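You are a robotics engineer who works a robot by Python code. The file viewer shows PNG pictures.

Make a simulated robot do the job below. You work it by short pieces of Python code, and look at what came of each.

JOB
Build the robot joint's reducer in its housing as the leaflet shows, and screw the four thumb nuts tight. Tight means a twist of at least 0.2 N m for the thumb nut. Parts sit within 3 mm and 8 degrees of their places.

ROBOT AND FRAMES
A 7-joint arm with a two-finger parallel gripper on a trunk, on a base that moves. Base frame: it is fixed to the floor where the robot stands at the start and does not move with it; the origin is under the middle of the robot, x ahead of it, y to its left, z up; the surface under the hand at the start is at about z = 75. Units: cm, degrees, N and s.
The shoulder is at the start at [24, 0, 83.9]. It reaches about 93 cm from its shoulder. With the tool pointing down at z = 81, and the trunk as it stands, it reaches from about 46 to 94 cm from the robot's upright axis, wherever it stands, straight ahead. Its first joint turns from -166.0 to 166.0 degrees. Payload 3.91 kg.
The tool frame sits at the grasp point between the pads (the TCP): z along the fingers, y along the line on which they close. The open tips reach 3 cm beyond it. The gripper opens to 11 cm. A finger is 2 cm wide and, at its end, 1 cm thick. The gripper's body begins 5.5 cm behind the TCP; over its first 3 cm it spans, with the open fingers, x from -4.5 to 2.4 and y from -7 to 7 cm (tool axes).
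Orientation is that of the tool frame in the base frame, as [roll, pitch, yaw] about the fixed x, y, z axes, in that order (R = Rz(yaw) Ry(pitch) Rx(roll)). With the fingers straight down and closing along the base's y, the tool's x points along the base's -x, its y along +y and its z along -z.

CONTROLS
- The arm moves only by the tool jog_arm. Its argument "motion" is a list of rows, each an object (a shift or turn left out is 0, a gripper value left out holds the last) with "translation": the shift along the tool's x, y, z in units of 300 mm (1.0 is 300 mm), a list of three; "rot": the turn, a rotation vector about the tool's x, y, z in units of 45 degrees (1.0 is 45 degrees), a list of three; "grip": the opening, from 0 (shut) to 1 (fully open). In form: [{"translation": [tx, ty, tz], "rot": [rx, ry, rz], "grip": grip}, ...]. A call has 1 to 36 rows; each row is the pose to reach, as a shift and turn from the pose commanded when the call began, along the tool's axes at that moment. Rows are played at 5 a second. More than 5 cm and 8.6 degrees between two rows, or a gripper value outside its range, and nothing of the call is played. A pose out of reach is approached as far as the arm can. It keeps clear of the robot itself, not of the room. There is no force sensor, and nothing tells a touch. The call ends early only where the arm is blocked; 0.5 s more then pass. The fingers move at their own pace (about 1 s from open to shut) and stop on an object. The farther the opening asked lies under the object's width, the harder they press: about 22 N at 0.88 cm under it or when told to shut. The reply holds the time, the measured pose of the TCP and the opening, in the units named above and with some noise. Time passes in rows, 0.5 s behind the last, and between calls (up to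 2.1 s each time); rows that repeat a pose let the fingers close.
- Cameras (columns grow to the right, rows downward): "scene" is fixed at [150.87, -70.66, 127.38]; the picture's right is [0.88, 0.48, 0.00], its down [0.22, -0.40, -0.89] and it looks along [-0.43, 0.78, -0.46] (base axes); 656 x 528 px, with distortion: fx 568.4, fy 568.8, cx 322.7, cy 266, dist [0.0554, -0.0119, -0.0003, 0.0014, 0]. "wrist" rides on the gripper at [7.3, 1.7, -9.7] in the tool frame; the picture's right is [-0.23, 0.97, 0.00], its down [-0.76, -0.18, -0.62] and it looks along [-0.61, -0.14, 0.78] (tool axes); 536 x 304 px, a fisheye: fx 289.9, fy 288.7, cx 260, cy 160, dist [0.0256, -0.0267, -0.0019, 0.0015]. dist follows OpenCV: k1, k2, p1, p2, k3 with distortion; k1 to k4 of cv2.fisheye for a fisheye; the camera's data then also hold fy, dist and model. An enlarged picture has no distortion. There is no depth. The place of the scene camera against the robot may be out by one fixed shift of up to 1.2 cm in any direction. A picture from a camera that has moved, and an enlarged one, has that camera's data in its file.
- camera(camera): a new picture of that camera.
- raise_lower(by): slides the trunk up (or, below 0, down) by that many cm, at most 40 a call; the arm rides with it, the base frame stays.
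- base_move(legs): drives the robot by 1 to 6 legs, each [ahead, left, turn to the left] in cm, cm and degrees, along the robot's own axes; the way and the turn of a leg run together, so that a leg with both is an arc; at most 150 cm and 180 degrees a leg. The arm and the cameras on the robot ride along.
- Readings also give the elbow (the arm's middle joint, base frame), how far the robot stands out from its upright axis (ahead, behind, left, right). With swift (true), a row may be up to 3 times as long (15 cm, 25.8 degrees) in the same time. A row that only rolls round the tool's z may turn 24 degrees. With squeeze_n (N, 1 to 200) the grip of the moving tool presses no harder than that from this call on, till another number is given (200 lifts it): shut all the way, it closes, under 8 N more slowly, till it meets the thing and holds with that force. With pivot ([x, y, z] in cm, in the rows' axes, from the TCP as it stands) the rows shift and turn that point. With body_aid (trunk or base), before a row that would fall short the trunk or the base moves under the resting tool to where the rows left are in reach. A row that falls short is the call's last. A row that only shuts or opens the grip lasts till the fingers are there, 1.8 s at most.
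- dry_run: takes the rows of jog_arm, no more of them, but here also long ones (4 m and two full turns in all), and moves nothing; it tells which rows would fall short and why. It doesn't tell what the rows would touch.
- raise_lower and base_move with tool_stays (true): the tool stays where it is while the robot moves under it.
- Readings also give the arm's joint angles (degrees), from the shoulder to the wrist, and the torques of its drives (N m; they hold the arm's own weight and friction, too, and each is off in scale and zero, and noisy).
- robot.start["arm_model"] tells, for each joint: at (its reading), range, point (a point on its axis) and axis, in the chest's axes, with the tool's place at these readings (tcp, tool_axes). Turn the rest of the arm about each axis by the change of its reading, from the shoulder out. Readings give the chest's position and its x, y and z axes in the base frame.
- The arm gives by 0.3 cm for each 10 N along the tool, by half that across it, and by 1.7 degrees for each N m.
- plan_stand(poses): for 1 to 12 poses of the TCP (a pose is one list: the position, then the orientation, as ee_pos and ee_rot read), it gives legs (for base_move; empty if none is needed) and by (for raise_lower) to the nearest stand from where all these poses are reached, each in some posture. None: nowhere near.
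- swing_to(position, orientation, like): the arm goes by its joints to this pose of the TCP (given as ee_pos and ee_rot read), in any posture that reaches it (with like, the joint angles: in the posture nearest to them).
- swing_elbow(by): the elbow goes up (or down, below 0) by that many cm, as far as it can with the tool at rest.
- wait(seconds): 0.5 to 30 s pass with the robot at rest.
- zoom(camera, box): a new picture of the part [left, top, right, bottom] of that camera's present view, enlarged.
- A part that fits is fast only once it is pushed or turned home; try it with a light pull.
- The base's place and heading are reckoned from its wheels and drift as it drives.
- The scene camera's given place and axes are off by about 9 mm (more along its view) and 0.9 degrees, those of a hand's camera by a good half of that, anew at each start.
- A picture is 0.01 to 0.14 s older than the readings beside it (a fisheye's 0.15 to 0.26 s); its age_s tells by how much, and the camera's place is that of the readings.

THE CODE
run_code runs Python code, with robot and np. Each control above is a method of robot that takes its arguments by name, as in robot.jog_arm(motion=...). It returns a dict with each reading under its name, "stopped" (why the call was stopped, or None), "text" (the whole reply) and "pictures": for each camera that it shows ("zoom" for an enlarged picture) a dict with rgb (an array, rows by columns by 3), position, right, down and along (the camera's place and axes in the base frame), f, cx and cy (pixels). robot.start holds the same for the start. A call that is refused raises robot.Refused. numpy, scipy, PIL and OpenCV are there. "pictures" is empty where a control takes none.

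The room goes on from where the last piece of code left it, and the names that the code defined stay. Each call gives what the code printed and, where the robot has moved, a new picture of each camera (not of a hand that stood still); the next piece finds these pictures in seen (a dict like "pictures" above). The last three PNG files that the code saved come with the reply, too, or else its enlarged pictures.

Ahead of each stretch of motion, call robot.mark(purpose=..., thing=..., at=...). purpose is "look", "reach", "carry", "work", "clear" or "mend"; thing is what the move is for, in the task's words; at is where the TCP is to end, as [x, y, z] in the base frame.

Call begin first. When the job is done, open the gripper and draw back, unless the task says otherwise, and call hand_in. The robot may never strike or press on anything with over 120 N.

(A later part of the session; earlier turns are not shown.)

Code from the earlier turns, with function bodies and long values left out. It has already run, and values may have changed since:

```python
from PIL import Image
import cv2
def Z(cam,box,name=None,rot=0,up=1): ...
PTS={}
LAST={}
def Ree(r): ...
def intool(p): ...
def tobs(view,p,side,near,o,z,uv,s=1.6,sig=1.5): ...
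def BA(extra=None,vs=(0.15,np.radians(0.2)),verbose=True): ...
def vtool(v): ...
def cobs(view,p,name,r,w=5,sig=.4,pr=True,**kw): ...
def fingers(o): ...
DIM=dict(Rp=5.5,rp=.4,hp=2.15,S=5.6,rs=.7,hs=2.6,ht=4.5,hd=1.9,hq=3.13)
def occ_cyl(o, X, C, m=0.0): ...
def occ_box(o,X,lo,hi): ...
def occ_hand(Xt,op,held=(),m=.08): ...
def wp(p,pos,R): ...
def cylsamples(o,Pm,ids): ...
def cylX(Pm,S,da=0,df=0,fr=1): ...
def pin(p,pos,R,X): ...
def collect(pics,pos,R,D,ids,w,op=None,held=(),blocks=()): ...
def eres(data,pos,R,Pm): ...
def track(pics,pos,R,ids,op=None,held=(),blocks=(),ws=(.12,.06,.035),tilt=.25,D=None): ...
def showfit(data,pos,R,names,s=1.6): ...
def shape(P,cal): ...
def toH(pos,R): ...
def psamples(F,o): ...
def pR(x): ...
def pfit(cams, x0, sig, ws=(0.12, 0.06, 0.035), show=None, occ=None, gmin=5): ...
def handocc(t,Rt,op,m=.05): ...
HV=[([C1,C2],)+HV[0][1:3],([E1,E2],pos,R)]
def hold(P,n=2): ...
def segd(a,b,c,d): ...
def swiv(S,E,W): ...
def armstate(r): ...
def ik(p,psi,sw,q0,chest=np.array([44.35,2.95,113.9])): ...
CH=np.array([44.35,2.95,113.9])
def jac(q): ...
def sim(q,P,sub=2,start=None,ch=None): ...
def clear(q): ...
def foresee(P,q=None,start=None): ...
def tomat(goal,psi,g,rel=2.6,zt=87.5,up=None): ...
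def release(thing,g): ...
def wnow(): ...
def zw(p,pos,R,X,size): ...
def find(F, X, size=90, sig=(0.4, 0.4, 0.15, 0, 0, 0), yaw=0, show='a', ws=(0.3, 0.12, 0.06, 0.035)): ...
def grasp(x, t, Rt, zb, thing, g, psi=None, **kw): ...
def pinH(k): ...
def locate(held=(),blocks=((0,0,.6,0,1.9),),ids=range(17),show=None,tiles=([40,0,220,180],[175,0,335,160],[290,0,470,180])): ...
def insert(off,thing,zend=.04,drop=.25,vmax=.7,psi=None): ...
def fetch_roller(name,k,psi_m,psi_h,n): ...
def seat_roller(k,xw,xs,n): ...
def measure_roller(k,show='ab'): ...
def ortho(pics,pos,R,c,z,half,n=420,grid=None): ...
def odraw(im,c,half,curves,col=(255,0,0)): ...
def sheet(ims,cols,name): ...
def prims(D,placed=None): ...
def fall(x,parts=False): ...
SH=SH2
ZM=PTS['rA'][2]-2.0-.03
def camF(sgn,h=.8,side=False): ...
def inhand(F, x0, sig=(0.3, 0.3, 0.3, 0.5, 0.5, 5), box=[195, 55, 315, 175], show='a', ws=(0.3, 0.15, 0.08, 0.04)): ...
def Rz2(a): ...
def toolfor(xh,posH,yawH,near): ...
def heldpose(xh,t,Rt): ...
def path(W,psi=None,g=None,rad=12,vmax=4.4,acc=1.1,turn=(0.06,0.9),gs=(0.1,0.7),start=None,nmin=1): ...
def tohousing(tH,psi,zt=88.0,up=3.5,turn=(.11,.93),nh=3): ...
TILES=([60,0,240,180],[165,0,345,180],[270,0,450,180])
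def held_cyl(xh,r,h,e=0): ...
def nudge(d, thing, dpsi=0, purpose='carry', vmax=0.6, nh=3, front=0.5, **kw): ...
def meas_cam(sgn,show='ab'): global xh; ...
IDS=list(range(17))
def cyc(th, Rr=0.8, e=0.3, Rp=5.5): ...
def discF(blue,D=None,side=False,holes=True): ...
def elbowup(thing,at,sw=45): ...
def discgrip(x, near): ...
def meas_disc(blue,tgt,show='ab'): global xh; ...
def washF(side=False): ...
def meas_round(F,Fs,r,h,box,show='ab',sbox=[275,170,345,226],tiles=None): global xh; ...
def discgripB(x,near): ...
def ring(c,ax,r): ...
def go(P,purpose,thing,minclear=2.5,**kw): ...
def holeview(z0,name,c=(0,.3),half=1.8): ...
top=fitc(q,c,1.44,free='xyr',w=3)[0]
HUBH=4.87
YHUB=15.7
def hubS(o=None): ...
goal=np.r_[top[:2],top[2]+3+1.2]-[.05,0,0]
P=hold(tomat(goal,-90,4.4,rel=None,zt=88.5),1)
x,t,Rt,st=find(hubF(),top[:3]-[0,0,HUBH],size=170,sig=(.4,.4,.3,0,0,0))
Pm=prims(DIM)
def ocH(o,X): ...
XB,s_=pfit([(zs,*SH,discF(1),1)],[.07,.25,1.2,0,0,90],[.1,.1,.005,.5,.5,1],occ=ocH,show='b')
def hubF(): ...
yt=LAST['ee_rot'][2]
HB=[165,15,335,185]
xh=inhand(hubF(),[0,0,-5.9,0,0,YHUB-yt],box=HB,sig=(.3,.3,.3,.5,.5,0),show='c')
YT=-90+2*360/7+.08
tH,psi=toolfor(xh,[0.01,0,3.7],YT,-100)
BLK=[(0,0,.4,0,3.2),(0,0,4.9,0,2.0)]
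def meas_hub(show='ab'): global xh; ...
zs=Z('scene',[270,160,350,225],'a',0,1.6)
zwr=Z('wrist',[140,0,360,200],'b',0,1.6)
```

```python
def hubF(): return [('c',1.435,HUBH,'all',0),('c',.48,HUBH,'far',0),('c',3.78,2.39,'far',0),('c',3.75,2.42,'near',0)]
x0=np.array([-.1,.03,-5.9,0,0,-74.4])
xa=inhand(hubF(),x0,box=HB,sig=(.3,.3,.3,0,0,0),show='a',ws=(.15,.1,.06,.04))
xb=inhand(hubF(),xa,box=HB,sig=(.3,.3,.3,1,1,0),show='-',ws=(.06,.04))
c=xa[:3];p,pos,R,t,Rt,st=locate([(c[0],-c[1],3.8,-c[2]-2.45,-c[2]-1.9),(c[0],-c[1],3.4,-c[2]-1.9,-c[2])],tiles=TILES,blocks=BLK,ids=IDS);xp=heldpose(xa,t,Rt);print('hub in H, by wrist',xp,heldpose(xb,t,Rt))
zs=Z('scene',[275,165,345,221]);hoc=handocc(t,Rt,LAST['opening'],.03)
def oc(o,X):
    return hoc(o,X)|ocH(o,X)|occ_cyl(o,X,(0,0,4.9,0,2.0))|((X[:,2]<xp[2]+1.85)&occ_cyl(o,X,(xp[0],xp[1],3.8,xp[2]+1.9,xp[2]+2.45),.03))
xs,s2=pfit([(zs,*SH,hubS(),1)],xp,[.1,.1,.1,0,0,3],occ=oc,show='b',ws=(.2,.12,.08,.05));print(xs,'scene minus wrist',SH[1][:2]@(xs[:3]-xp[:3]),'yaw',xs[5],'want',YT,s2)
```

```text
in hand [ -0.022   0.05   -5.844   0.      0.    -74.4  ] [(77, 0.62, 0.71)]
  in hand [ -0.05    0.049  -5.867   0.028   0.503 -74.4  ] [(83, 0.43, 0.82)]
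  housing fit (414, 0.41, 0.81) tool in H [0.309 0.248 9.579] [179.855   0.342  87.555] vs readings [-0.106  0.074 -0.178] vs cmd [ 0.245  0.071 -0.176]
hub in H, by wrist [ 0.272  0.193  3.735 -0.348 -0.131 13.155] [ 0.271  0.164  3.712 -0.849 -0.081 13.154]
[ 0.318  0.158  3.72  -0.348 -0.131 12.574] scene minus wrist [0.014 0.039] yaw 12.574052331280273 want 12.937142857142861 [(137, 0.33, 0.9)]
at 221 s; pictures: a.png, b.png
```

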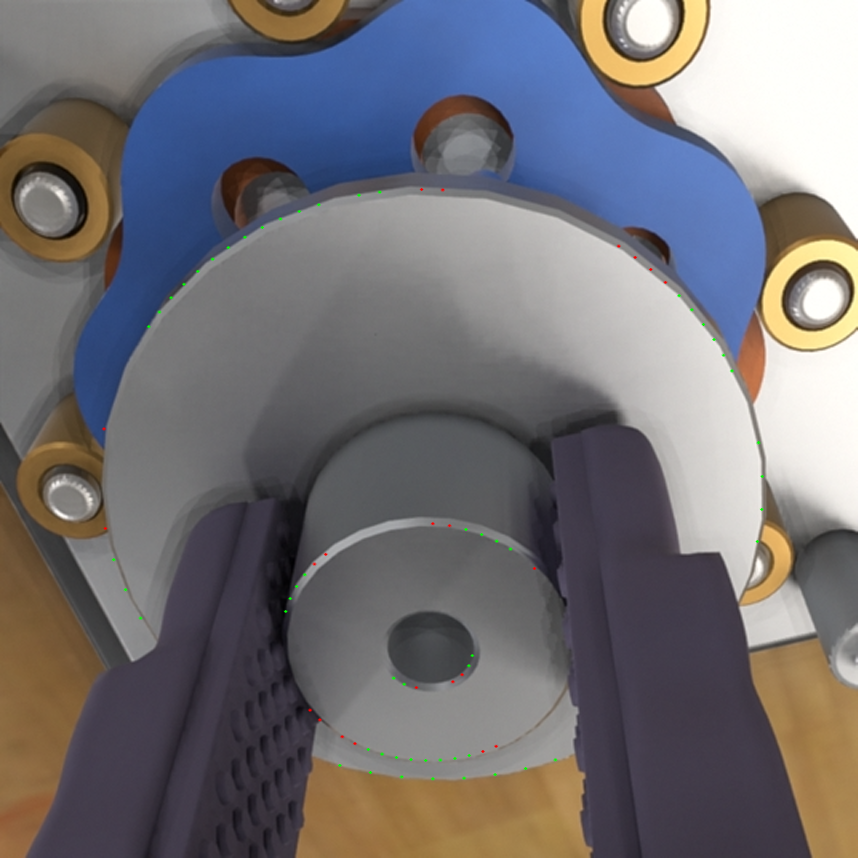

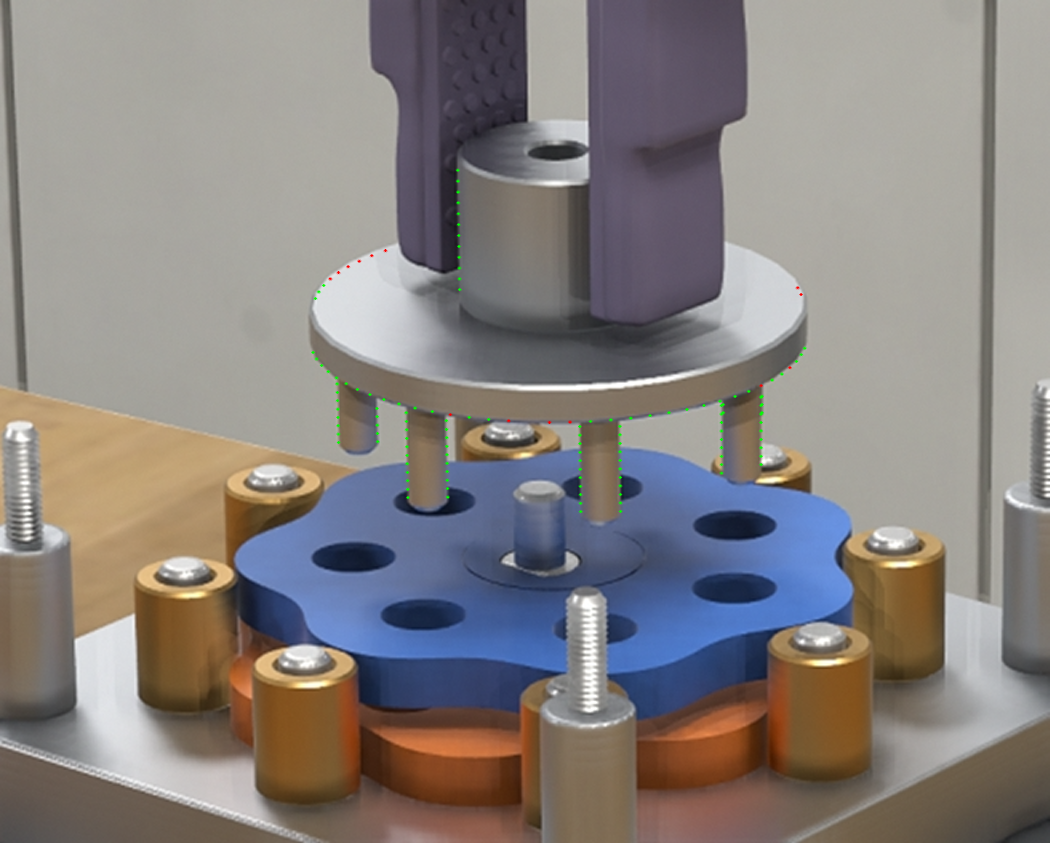

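```python
xh=np.array([-.035,.05,-5.852,0,0,-74.65])
def meas_hub(show='ab'):
    global xh
    xh=inhand(hubF(),xh,box=HB,sig=(.3,.3,.3,0,0,0),show=show[0],ws=(.1,.06,.04))
    c=xh[:3];p,pos,R,t,Rt,st=locate([(c[0],-c[1],3.8,-c[2]-2.45,-c[2]-1.9),(c[0],-c[1],3.4,-c[2]-1.9,-c[2])],tiles=TILES,blocks=BLK,ids=IDS);xp=heldpose(xh,t,Rt);print('hub in H, by wrist',xp)
    zs=Z('scene',[275,165,345,221]);hoc=handocc(t,Rt,LAST['opening'],.03)
    def oc(o,X):
        return hoc(o,X)|ocH(o,X)|occ_cyl(o,X,(0,0,4.9,0,2.0))|((X[:,2]<xp[2]+1.85)&occ_cyl(o,X,(xp[0],xp[1],3.8,xp[2]+1.9,xp[2]+2.45),.03))
    xs,s2=pfit([(zs,*SH,hubS(),1)],xp,[.1,.1,.1,0,0,3],occ=oc,show=show[1],ws=(.2,.12,.08,.05));print(xs,'scene minus wrist',SH[1][:2]@(xs[:3]-xp[:3]),'yaw',xs[5],'want',YT,s2)
    return xp,xs
nudge([-.27,-.17,-1.45],'output hub',dpsi=0.1,vmax=.45)
xp,xs=meas_hub()
```

```text
t 222.8 rows 8 stopped None cmd [89.666 37.487 86.176] -103.38 ee [89.82, 37.46, 86.15] [179.9, 0.1, 76.3] open 2.91
   q [1.5, 103.0, -115.6, 102.7, -81.9, 62.7, 19.9] elbow [89.67, 5.43, 122.74] tq [0.76, 16.32, 8.38, -1.1, -0.08, -0.01, 0.06] chest [44.38, 2.9, 116.23]
   clear 11.5 foreseen (np.float64(11.4), np.float64(11.4), 64)
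  in hand [ -0.019   0.048  -5.848   0.      0.    -74.65 ] [(83, 0.64, 0.69)]
  housing fit (372, 0.44, 0.82) tool in H [-0.009  0.012  8.338] [179.948   0.313  87.028] vs readings [ 0.111 -0.063 -0.079] vs cmd [0.186 0.016 0.033]
hub in H, by wrist [-0.054 -0.037  2.49  -0.316 -0.036 12.378]
[ 0.118 -0.218  2.501 -0.316 -0.036 12.418] scene minus wrist [0.02  0.105] yaw 12.41825906807609 want 12.937142857142861 [(137, 0.31, 0.84)]
at 223 s; pictures: scene, wrist, a.png, b.png
```

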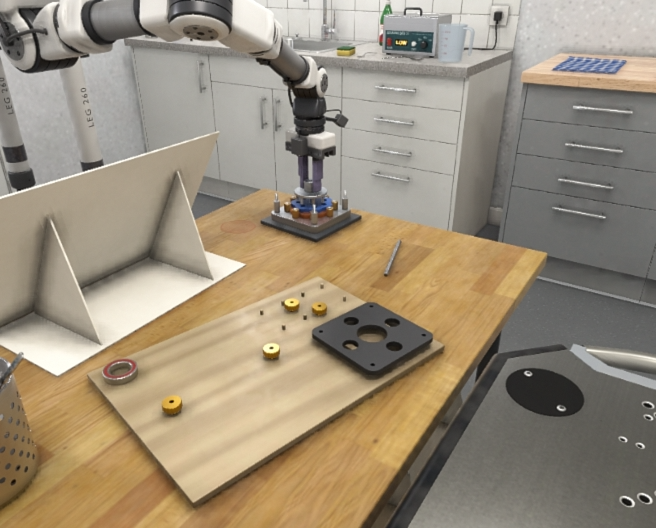

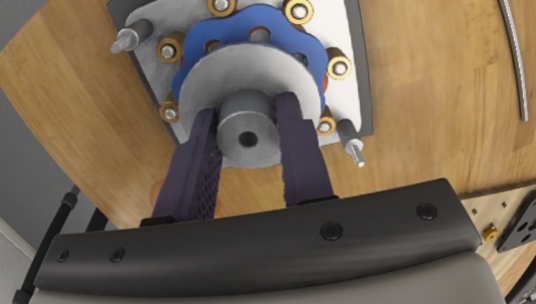

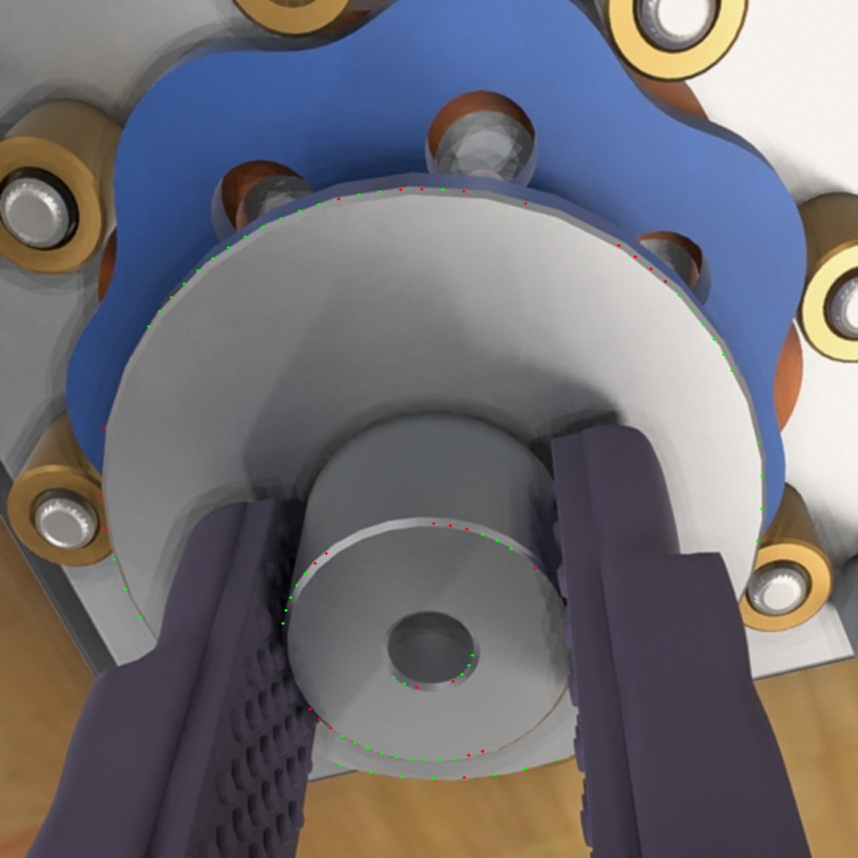

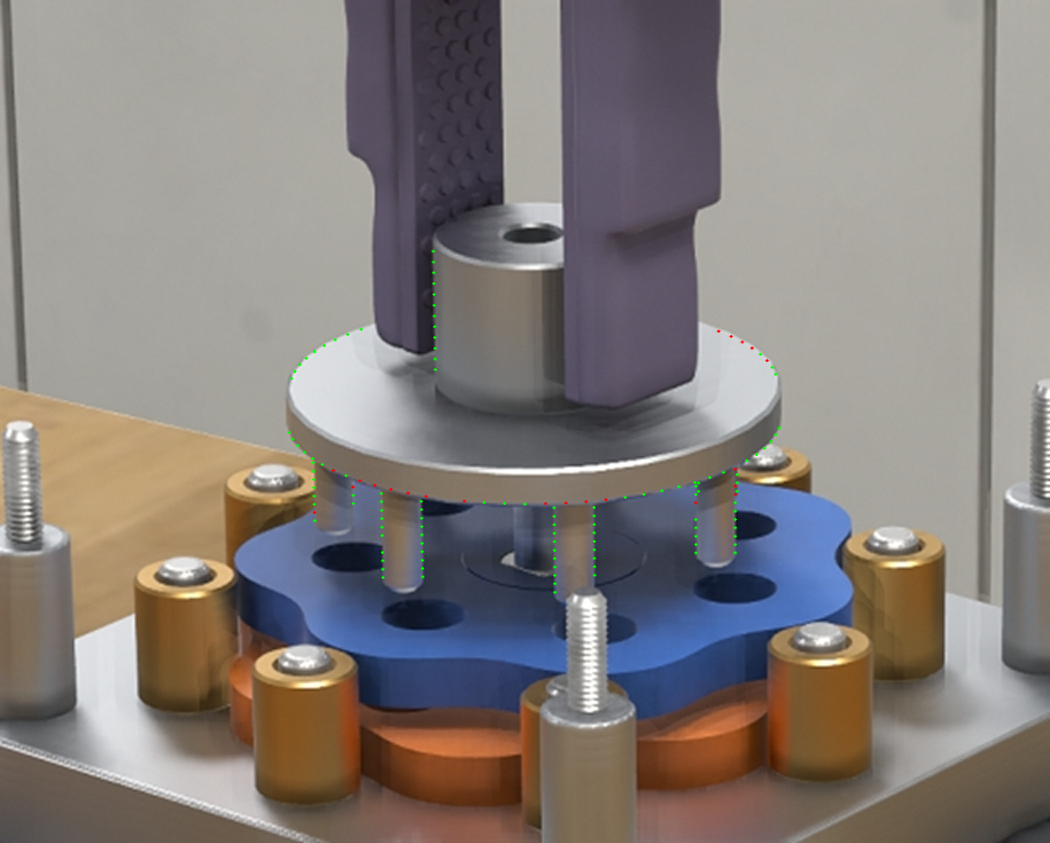

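```python
xp,xs=meas_hub('--')
xp,xs=meas_hub('--')
```

```text
in hand [ -0.019   0.048  -5.849   0.      0.    -74.65 ] [(83, 0.65, 0.69)]
  housing fit (372, 0.44, 0.82) tool in H [-0.009  0.012  8.338] [179.947   0.312  87.027] vs readings [ 0.111 -0.064 -0.079] vs cmd [0.186 0.016 0.033]
hub in H, by wrist [-0.054 -0.037  2.489 -0.314 -0.037 12.377]
[ 0.12  -0.221  2.502 -0.314 -0.037 12.416] scene minus wrist [0.02  0.105] yaw 12.41608292617718 want 12.937142857142861 [(138, 0.32, 0.83)]
  in hand [ -0.019   0.048  -5.847   0.      0.    -74.65 ] [(82, 0.64, 0.7)]
  housing fit (371, 0.42, 0.82) tool in H [-0.01   0.012  8.338] [179.941   0.308  87.031] vs readings [ 0.108 -0.064 -0.077] vs cmd [0.184 0.016 0.034]
hub in H, by wrist [-0.055 -0.036  2.492 -0.311 -0.043 12.381]
[ 0.125 -0.225  2.504 -0.311 -0.043 12.406] scene minus wrist [0.021 0.109] yaw 12.405763008157898 want 12.937142857142861 [(138, 0.3, 0.84)]
at 223 s; pictures: 619_zoom.png, 620_zoom.png, 621_zoom.png
```

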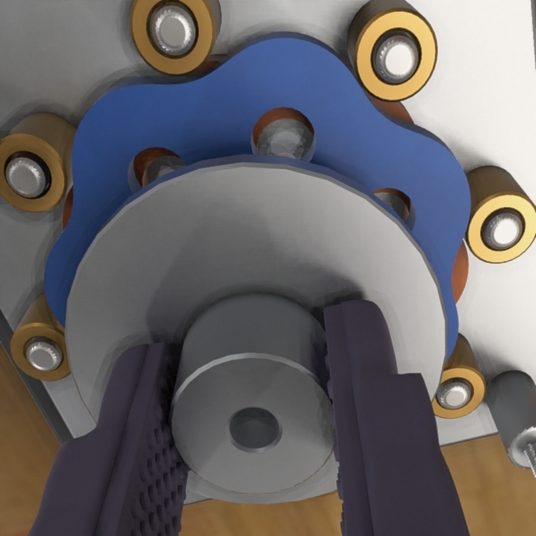

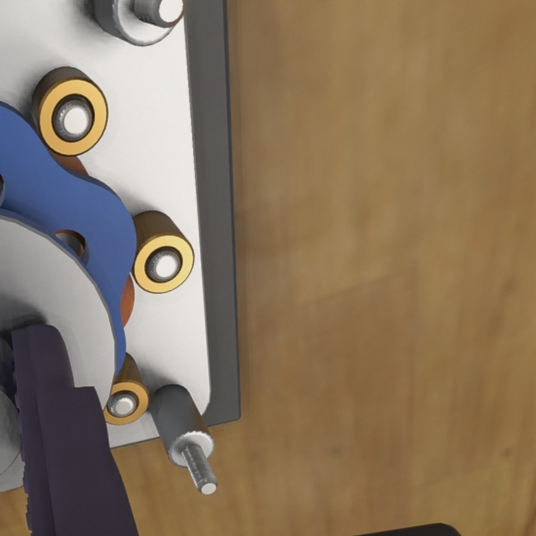

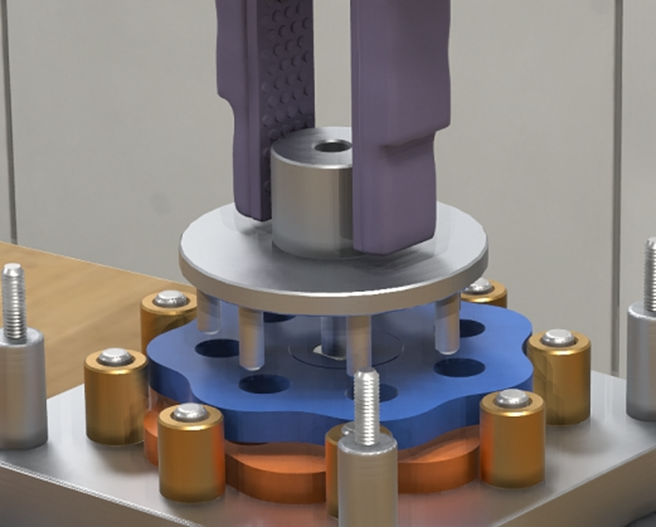

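```python
def fuse(xp,xs,sd=.1,verbose=True):
    cam=HV[-1][1];v=xp[:3]+[0,0,1.5]-cam;v/=np.linalg.norm(v);a=np.cross(v,[0,0,1]);a/=np.linalg.norm(a);b=np.cross(v,a)
    vs=xs[:3]-SH[0];vs/=np.linalg.norm(vs);a2=np.cross(vs,[0,0,1]);a2/=np.linalg.norm(a2);b2=np.cross(vs,a2)
    A=np.array([a/.02,b/.02,v/sd,a2/.02,b2/.025]);y=np.r_[A[:3]@xp[:3],A[3:]@xs[:3]]
    x=np.linalg.lstsq(A,y,rcond=None)[0]
    if verbose: print('fused',x,'res',A@x-y)
    return x
fuse(xp,xs)
p,pos,R,t,Rt,st=locate([(xh[0],-xh[1],3.8,-xh[2]-2.45,-xh[2]-1.9),(xh[0],-xh[1],3.4,-xh[2]-1.9,-xh[2])],tiles=TILES,blocks=BLK,ids=IDS,show='abc')
```

```text
fused [-0.047 -0.052  2.43 ] res [-0.652  0.902  0.602 -0.965 -0.707]
  housing fit (371, 0.42, 0.82) tool in H [-0.01   0.013  8.338] [179.94    0.311  87.031] vs readings [ 0.108 -0.063 -0.078] vs cmd [0.185 0.017 0.034]
at 223 s; pictures: a.png, b.png, c.png
```

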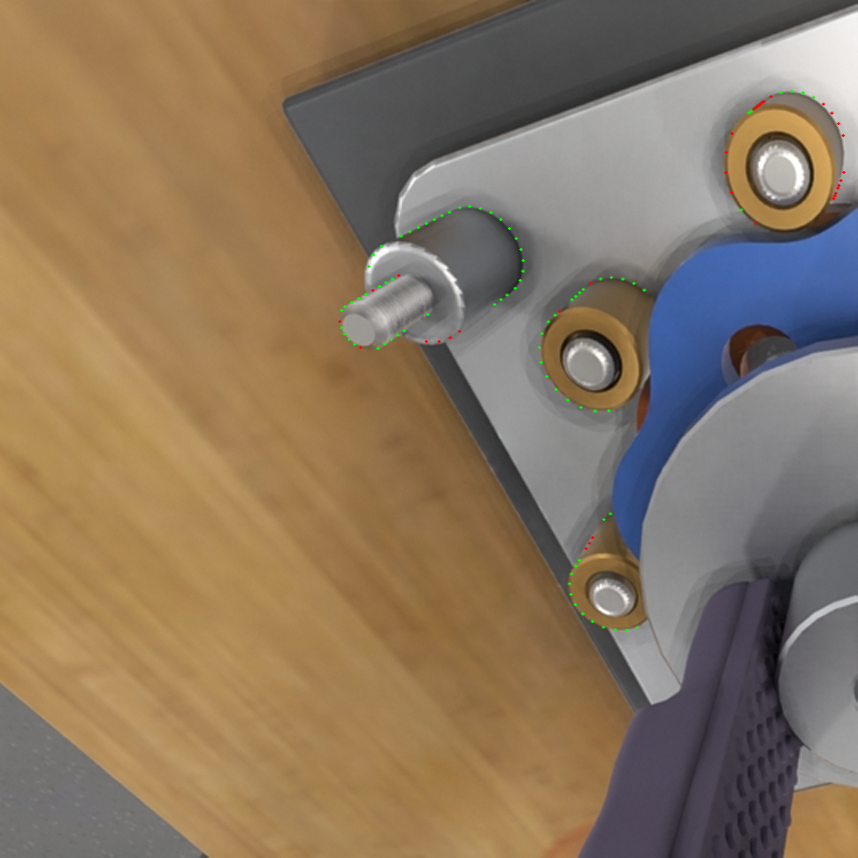

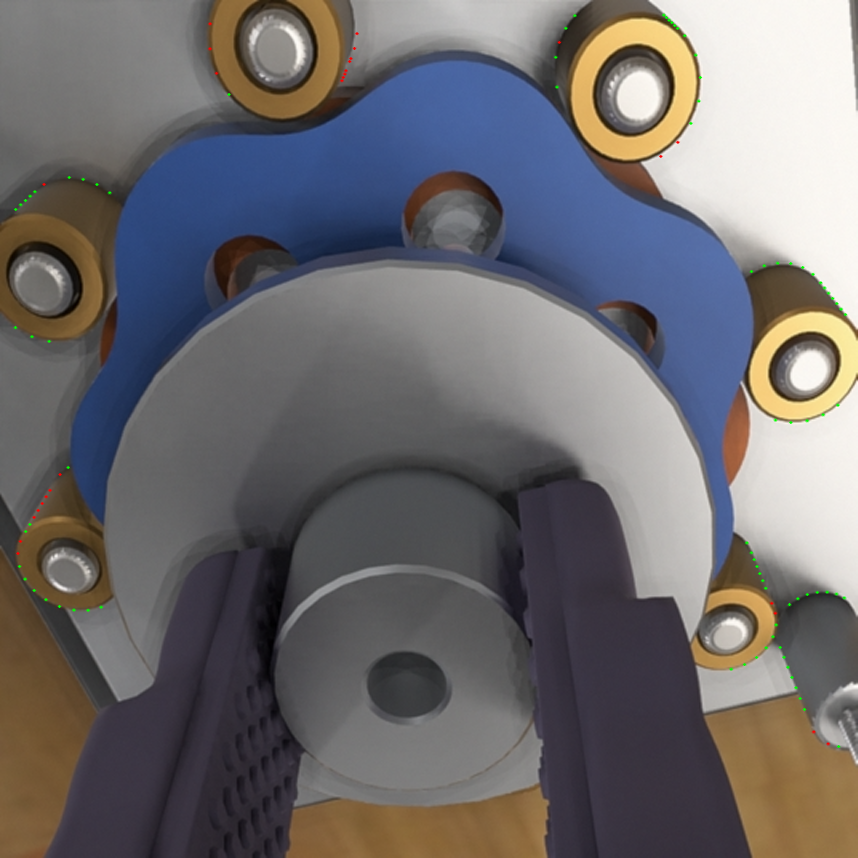

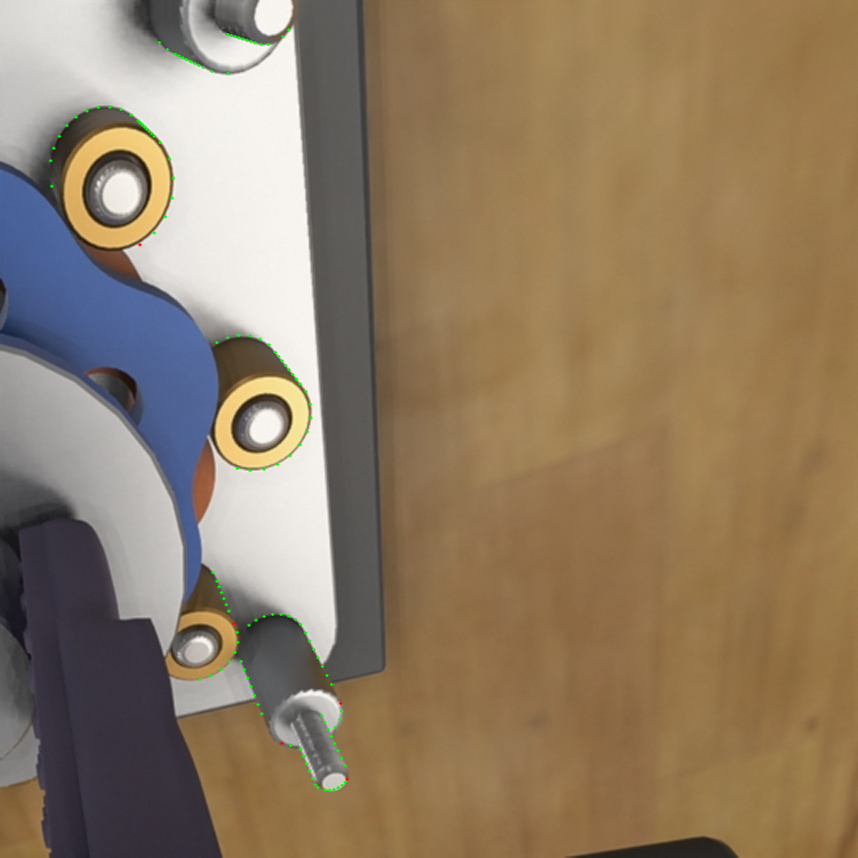

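```python
nudge([.05,.06,-1.0],'output hub',dpsi=0.5,vmax=.25,front=.3)
xp,xs=meas_hub('-b');fuse(xp,xs)
```

```text
t 224.5 rows 8 stopped None cmd [89.727 37.537 85.176] -102.88 ee [89.94, 37.47, 85.12] [179.8, 0.2, 76.8] open 2.91
   q [1.0, 101.9, -116.5, 102.0, -82.8, 62.1, 19.5] elbow [89.68, 5.17, 122.3] tq [1.04, 17.35, 8.48, -0.85, 0.06, -0.02, 0.07] chest [44.38, 2.9, 116.23]
   clear 10.8 foreseen (np.float64(10.9), np.float64(10.9), 64)
  in hand [ -0.02    0.049  -5.862   0.      0.    -74.65 ] [(76, 0.73, 0.64)]
  housing fit (359, 0.43, 0.83) tool in H [0.045 0.103 7.173] [-179.847    0.384   87.46 ] vs readings [ 0.216  0.056 -0.031] vs cmd [ 0.195  0.046 -0.131]
hub in H, by wrist [-0.023  0.047  1.311 -0.377  0.17  12.809]
[ 0.031 -0.012  1.319 -0.377  0.17  13.168] scene minus wrist [0.005 0.03 ] yaw 13.1683893555405 want 12.937142857142861 [(100, 0.4, 0.91)]
fused [-0.021  0.043  1.294] res [-0.164  0.223  0.164 -0.239 -0.18 ]
at 225 s; pictures: scene, wrist, b.png
```

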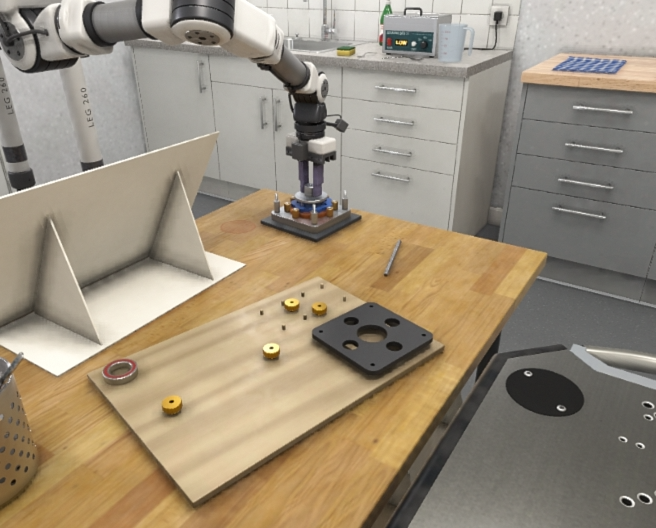

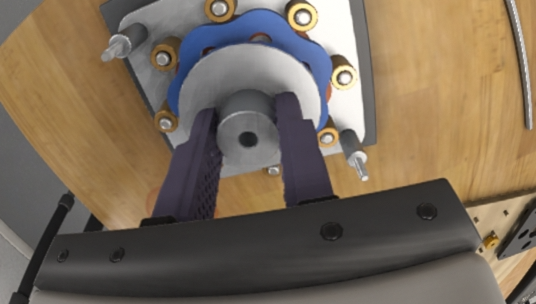

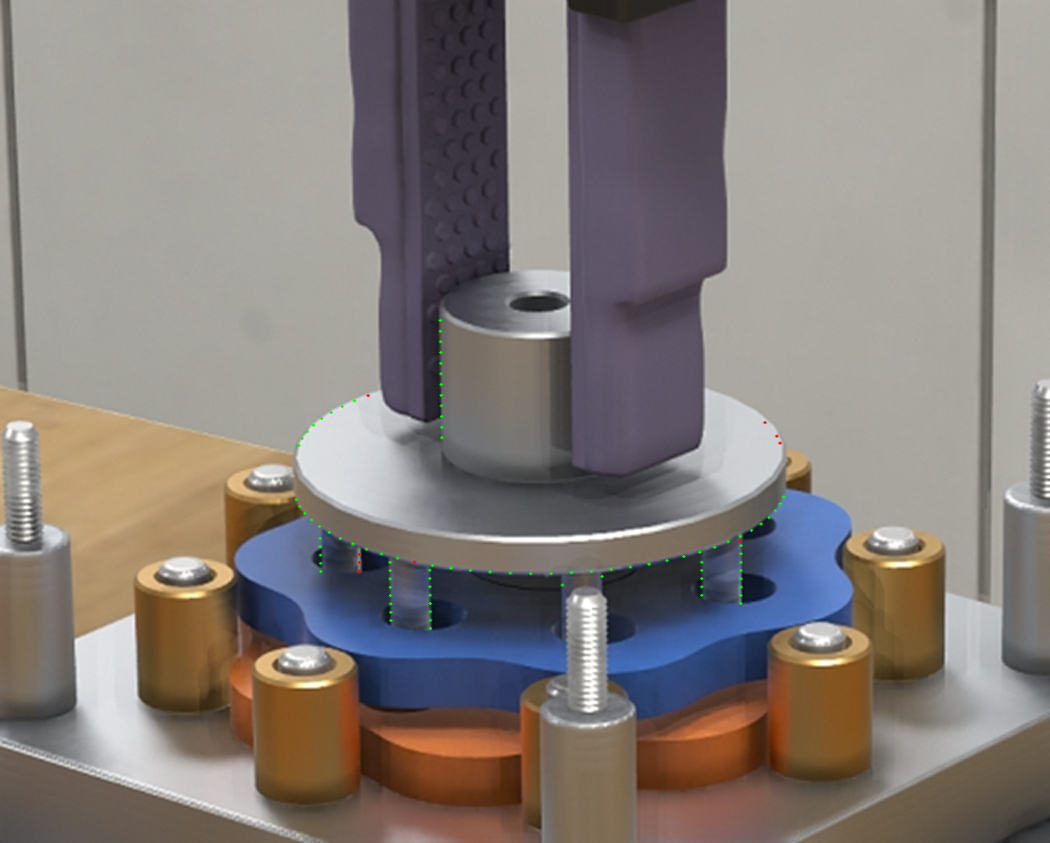

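```python
nudge([.01,-.03,-1.2],'output hub',vmax=.25,front=.3)
xp,xs=meas_hub('-b');fuse(xp,xs)
```

```text
t 226.4 rows 9 stopped None cmd [89.731 37.505 83.976] -102.88 ee [89.91, 37.61, 83.94] [179.9, 0.1, 76.7] open 2.91
   q [0.6, 100.9, -117.5, 101.5, -83.9, 61.4, 19.8] elbow [90.09, 5.77, 121.37] tq [0.79, 17.03, 8.41, -0.97, 0.02, -0.02, 0.08] chest [44.38, 2.9, 116.23]
   clear 10.1 foreseen (np.float64(10.1), np.float64(10.1), 64)
  in hand [ -0.019   0.046  -5.853   0.      0.    -74.65 ] [(84, 0.85, 0.63)]
  housing fit (326, 0.46, 0.78) tool in H [0.023 0.085 6.022] [-179.926    0.337   87.464] vs readings [0.127 0.041 0.118] vs cmd [ 0.166  0.063 -0.082]
hub in H, by wrist [-0.033  0.034  0.169 -0.334  0.088 12.813]
[ 1.806 -2.099  1.163 -0.334  0.088 12.268] scene minus wrist [0.09  0.417] yaw 12.268355432953602 want 12.937142857142861 [(76, 0.47, 0.76)]
fused [-0.018  0.011  0.075] res [-1.092  1.476  0.906 -1.6   -1.149]
at 226 s; pictures: scene, wrist, b.png
```

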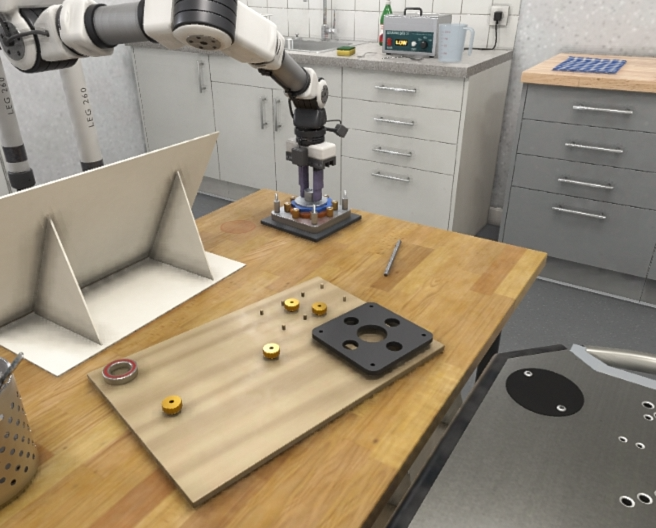

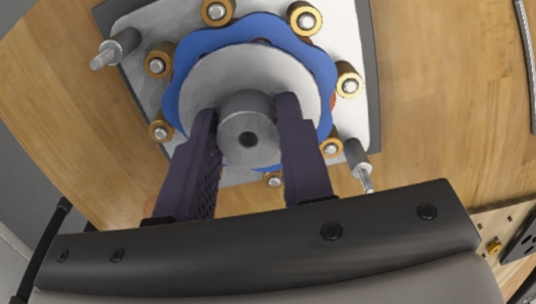

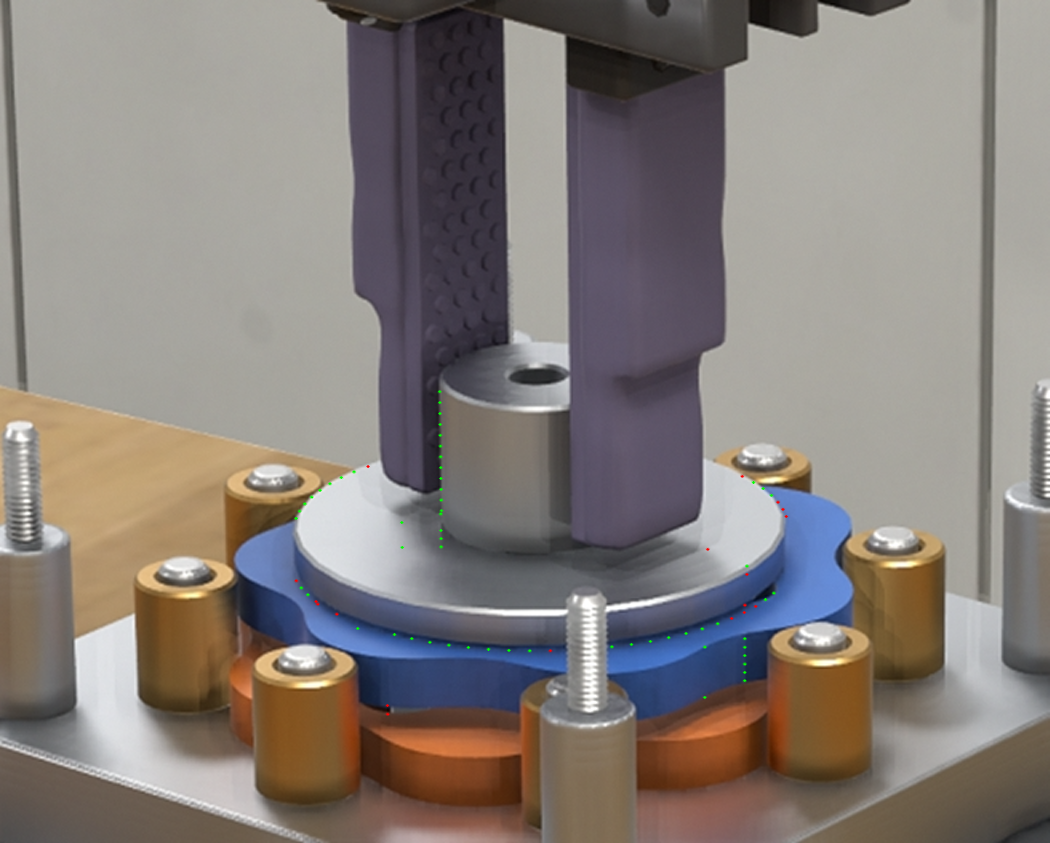

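```python
print(PTS['brg'],ZM)
CH[:]=LAST['chest position']
for psi in (-103,-120,-135,-150,-165,-180,-195):
    goal=np.r_[PTS['brg'][:2],ZM+3.25+2.2]
    P=tomat(goal,psi,6.6,rel=4.2,zt=88.5);P2=P+[(goal-[0,0,2.2],psi,6.6)]
    print(psi,len(P),foresee(P),foresee(P2))
Z('scene',[60,320,200,430],'a',0,1.6);
```

```text
[ 94.384 -26.278  77.271] 76.0692940480407
-103 25 (np.float64(5.0), np.float64(5.0), 58, array([  78.,  102., -123.,  100.,  -82.,   56.,  -61.])) (np.float64(3.5), np.float64(3.5), 58, array([  77.,  100., -125.,   98.,  -84.,   54.,  -60.]))
-120 25 (np.float64(5.0), np.float64(5.0), 58, array([  78.,  102., -124.,  100.,  -82.,   55.,  -44.])) (np.float64(3.5), np.float64(3.5), 58, array([  77.,  100., -125.,   98.,  -84.,   54.,  -44.]))
-135 25 (np.float64(5.1), np.float64(5.1), 58, array([  77.,  103., -124.,  100.,  -82.,   55.,  -29.])) (np.float64(3.6), np.float64(3.6), 58, array([  77.,  100., -125.,   98.,  -83.,   54.,  -29.]))
-150 25 (np.float64(5.1), np.float64(5.1), 57, array([  77.,  103., -124.,  100.,  -81.,   55.,  -14.])) (np.float64(3.6), np.float64(3.6), 57, array([  76.,  101., -126.,   98.,  -83.,   54.,  -14.]))
-165 25 (np.float64(5.1), np.float64(5.1), 57, array([  77.,  103., -124.,  100.,  -81.,   55.,    1.])) (np.float64(3.7), np.float64(3.7), 57, array([  76.,  101., -126.,   98.,  -83.,   53.,    1.]))
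-180 25 (np.float64(5.2), np.float64(5.2), 57, array([  77.,  103., -124.,  100.,  -81.,   54.,   16.])) (np.float64(3.7), np.float64(3.7), 57, array([  76.,  101., -126.,   98.,  -83.,   53.,   16.]))
-195 25 (np.float64(5.2), np.float64(5.2), 56, array([  77.,  103., -125.,  100.,  -81.,   54.,   31.])) (np.float64(3.8), np.float64(3.8), 56, array([  76.,  101., -126.,   99.,  -82.,   53.,   31.]))
at 226 s; pictures: a.png
```

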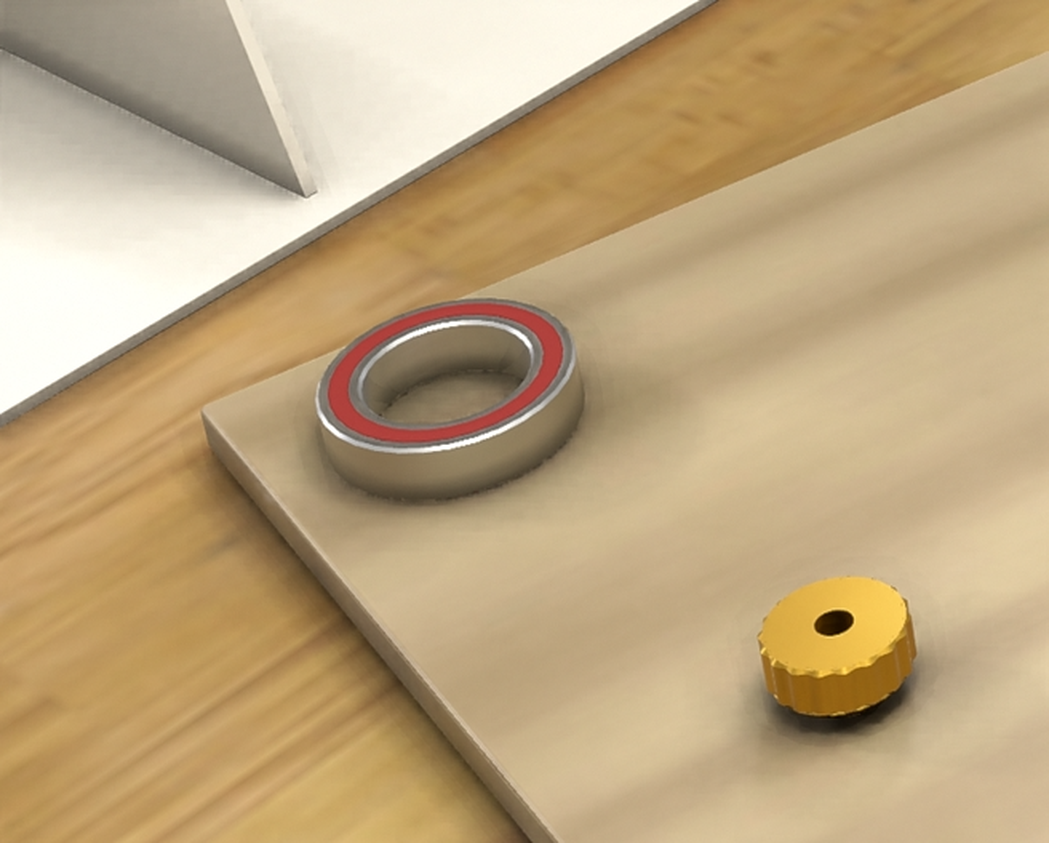

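```python
release('output hub',4.3)
goal=np.r_[PTS['brg'][:2],ZM+3.25+2.2]
P=tomat(goal,-165,6.5,rel=None,zt=89.5)
go(P,'reach','bearing')
def brgF(): return [('c',2.12,1.2,'all',0),('c',1.57,1.2,'all',0)]
p,pos,R=wnow();z=zw(p,pos,R,PTS['brg'],130);Image.fromarray(cv2.resize(np.ascontiguousarray(z['rgb']),None,fx=1.6,fy=1.6,interpolation=cv2.INTER_CUBIC)).save('a.png')
Z('scene',[275,175,345,231],'b',0,1.6);
```

```text
t 232.1 rows 24 stopped None cmd [ 94.384 -26.278  81.519] -165.0 ee [94.48, -26.31, 81.46] [179.9, -0.1, 14.9] open 6.51
   q [78.3, 101.4, -122.5, 100.1, -83.0, 56.2, 1.5] elbow [64.24, -31.59, 121.85] tq [0.34, 16.29, 7.47, -1.04, -0.07, -0.15, 0.06] chest [44.45, 2.92, 116.28]
   clear 4.8 foreseen (np.float64(4.9), np.float64(4.9), 58)
at 232 s; pictures: scene, wrist, a.png, b.png
```

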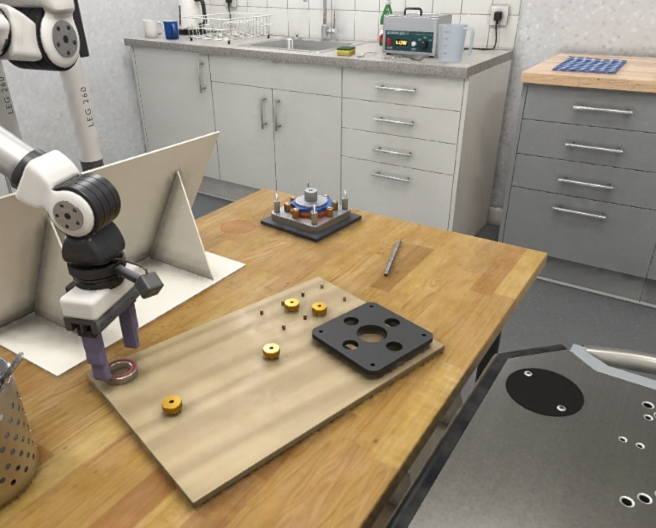

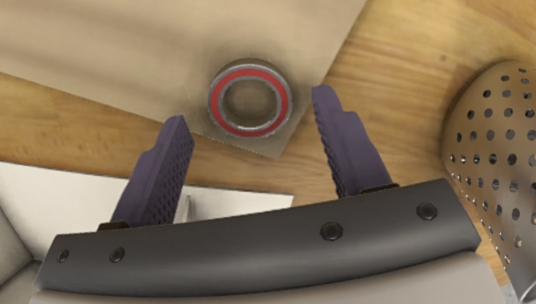

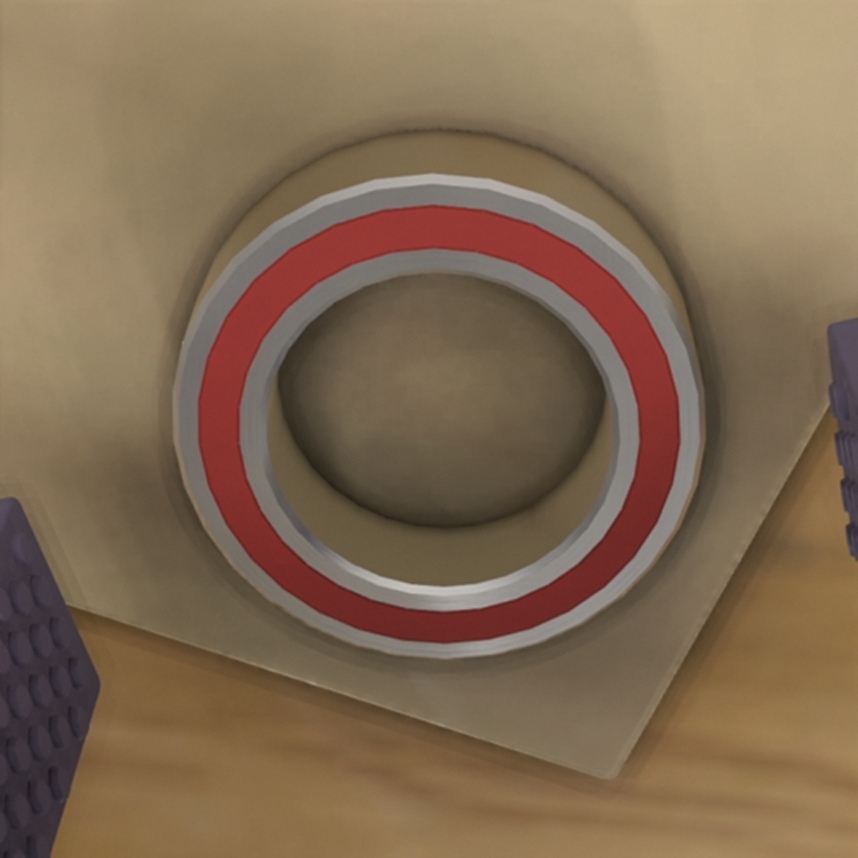

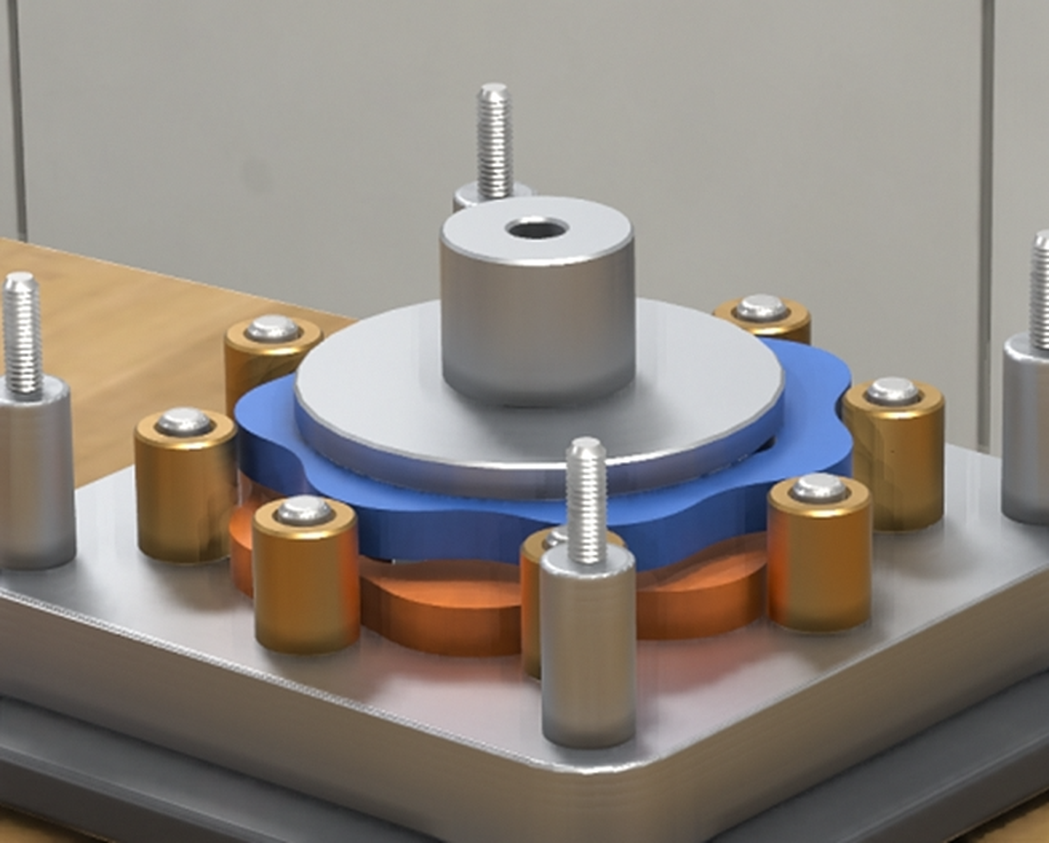

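```python
def brgF(h=.9): return [('c',2.125,h,'all',0),('c',1.765,h,'all',0)]
x,t,Rt,st=find(brgF(),np.r_[PTS['brg'][:2],ZM+.2],size=130,sig=(.4,.4,.3,0,0,0),ws=(.17,.12,.06,.035))
p,pos,R=wnow();z=zw(p,pos,R,PTS['brg'],130)
for h in (.8,.9,1.0,1.1,1.2):
    F=brgF(h)+[('c',2.35,.05,'near',0),('c',1.52,.05,'far',0)]
    x1,s1=pfit([(z,pos,R,F,1)],np.r_[x[:2],x[2]+.9-h,0,0,0],(.3,.3,.3,0,0,0),ws=(.06,.04),gmin=3,show='b' if h==.9 else None);print(h,x1[:3],s1)
```

```text
found [ 94.503 -26.297  76.316   0.      0.      0.   ] [(142, 0.2, 1.0)] vs map [ 0.118 -0.019  0.047] tool [ 94.484 -26.333  81.542] tool-cmd [ 0.1   -0.055  0.022]
0.8 [ 94.509 -26.303  76.438] [(153, 0.21, 0.94)]
0.9 [ 94.51  -26.303  76.34 ] [(160, 0.22, 0.93)]
1.0 [ 94.514 -26.303  76.245] [(181, 0.27, 0.88)]
1.1 [ 94.511 -26.303  76.139] [(208, 0.24, 0.93)]
1.2 [ 94.506 -26.303  76.036] [(204, 0.31, 0.75)]
at 232 s; pictures: a.png, b.png
```

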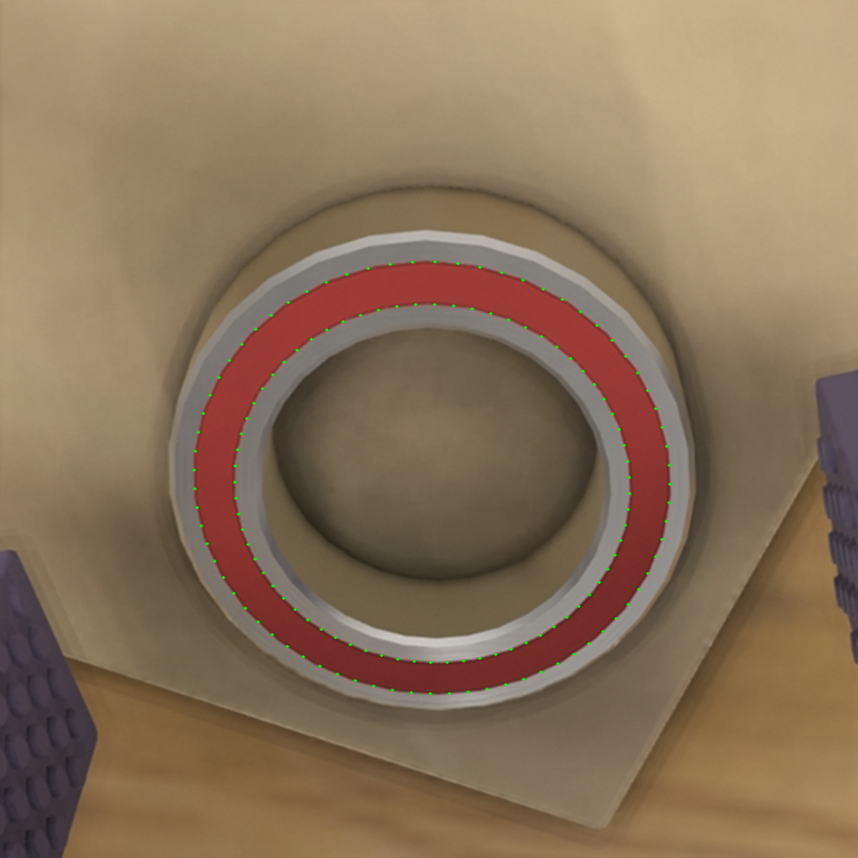

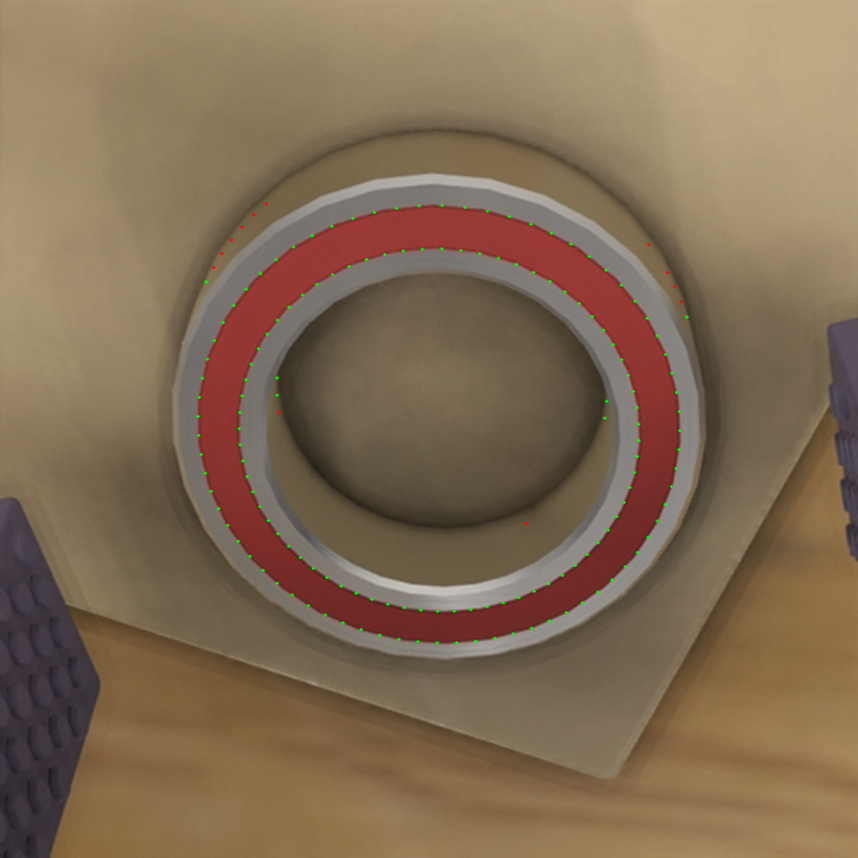

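```python
BH=1.12
x,t,Rt,st=find(brgF(BH),np.r_[94.5,-26.3,76.11],size=130,sig=(.4,.4,.3,0,0,0),ws=(.1,.06,.035),show='-')
grasp(x,t,Rt,3.25,'bearing',3.7)
```

```text
found [ 94.504 -26.296  76.096   0.      0.      0.   ] [(142, 0.21, 1.0)] vs map [ 0.004  0.004 -0.014] tool [ 94.484 -26.333  81.542] tool-cmd [ 0.1   -0.055  0.022]
t 234.4 rows 6 stopped None cmd [ 94.392 -26.24   79.324] -165.0 ee [94.56, -26.29, 79.33] [179.9, -0.1, 14.9] open 4.56
   q [77.3, 99.3, -124.2, 98.6, -84.8, 54.8, 1.9] elbow [64.81, -31.43, 120.21] tq [0.91, 16.51, 8.13, -0.82, 0.06, -0.03, 0.06] chest [44.45, 2.91, 116.28]
   clear 3.4 foreseen (np.float64(3.4), np.float64(3.4), 59)
at 234 s; pictures: scene, wrist, 657_zoom.png
```

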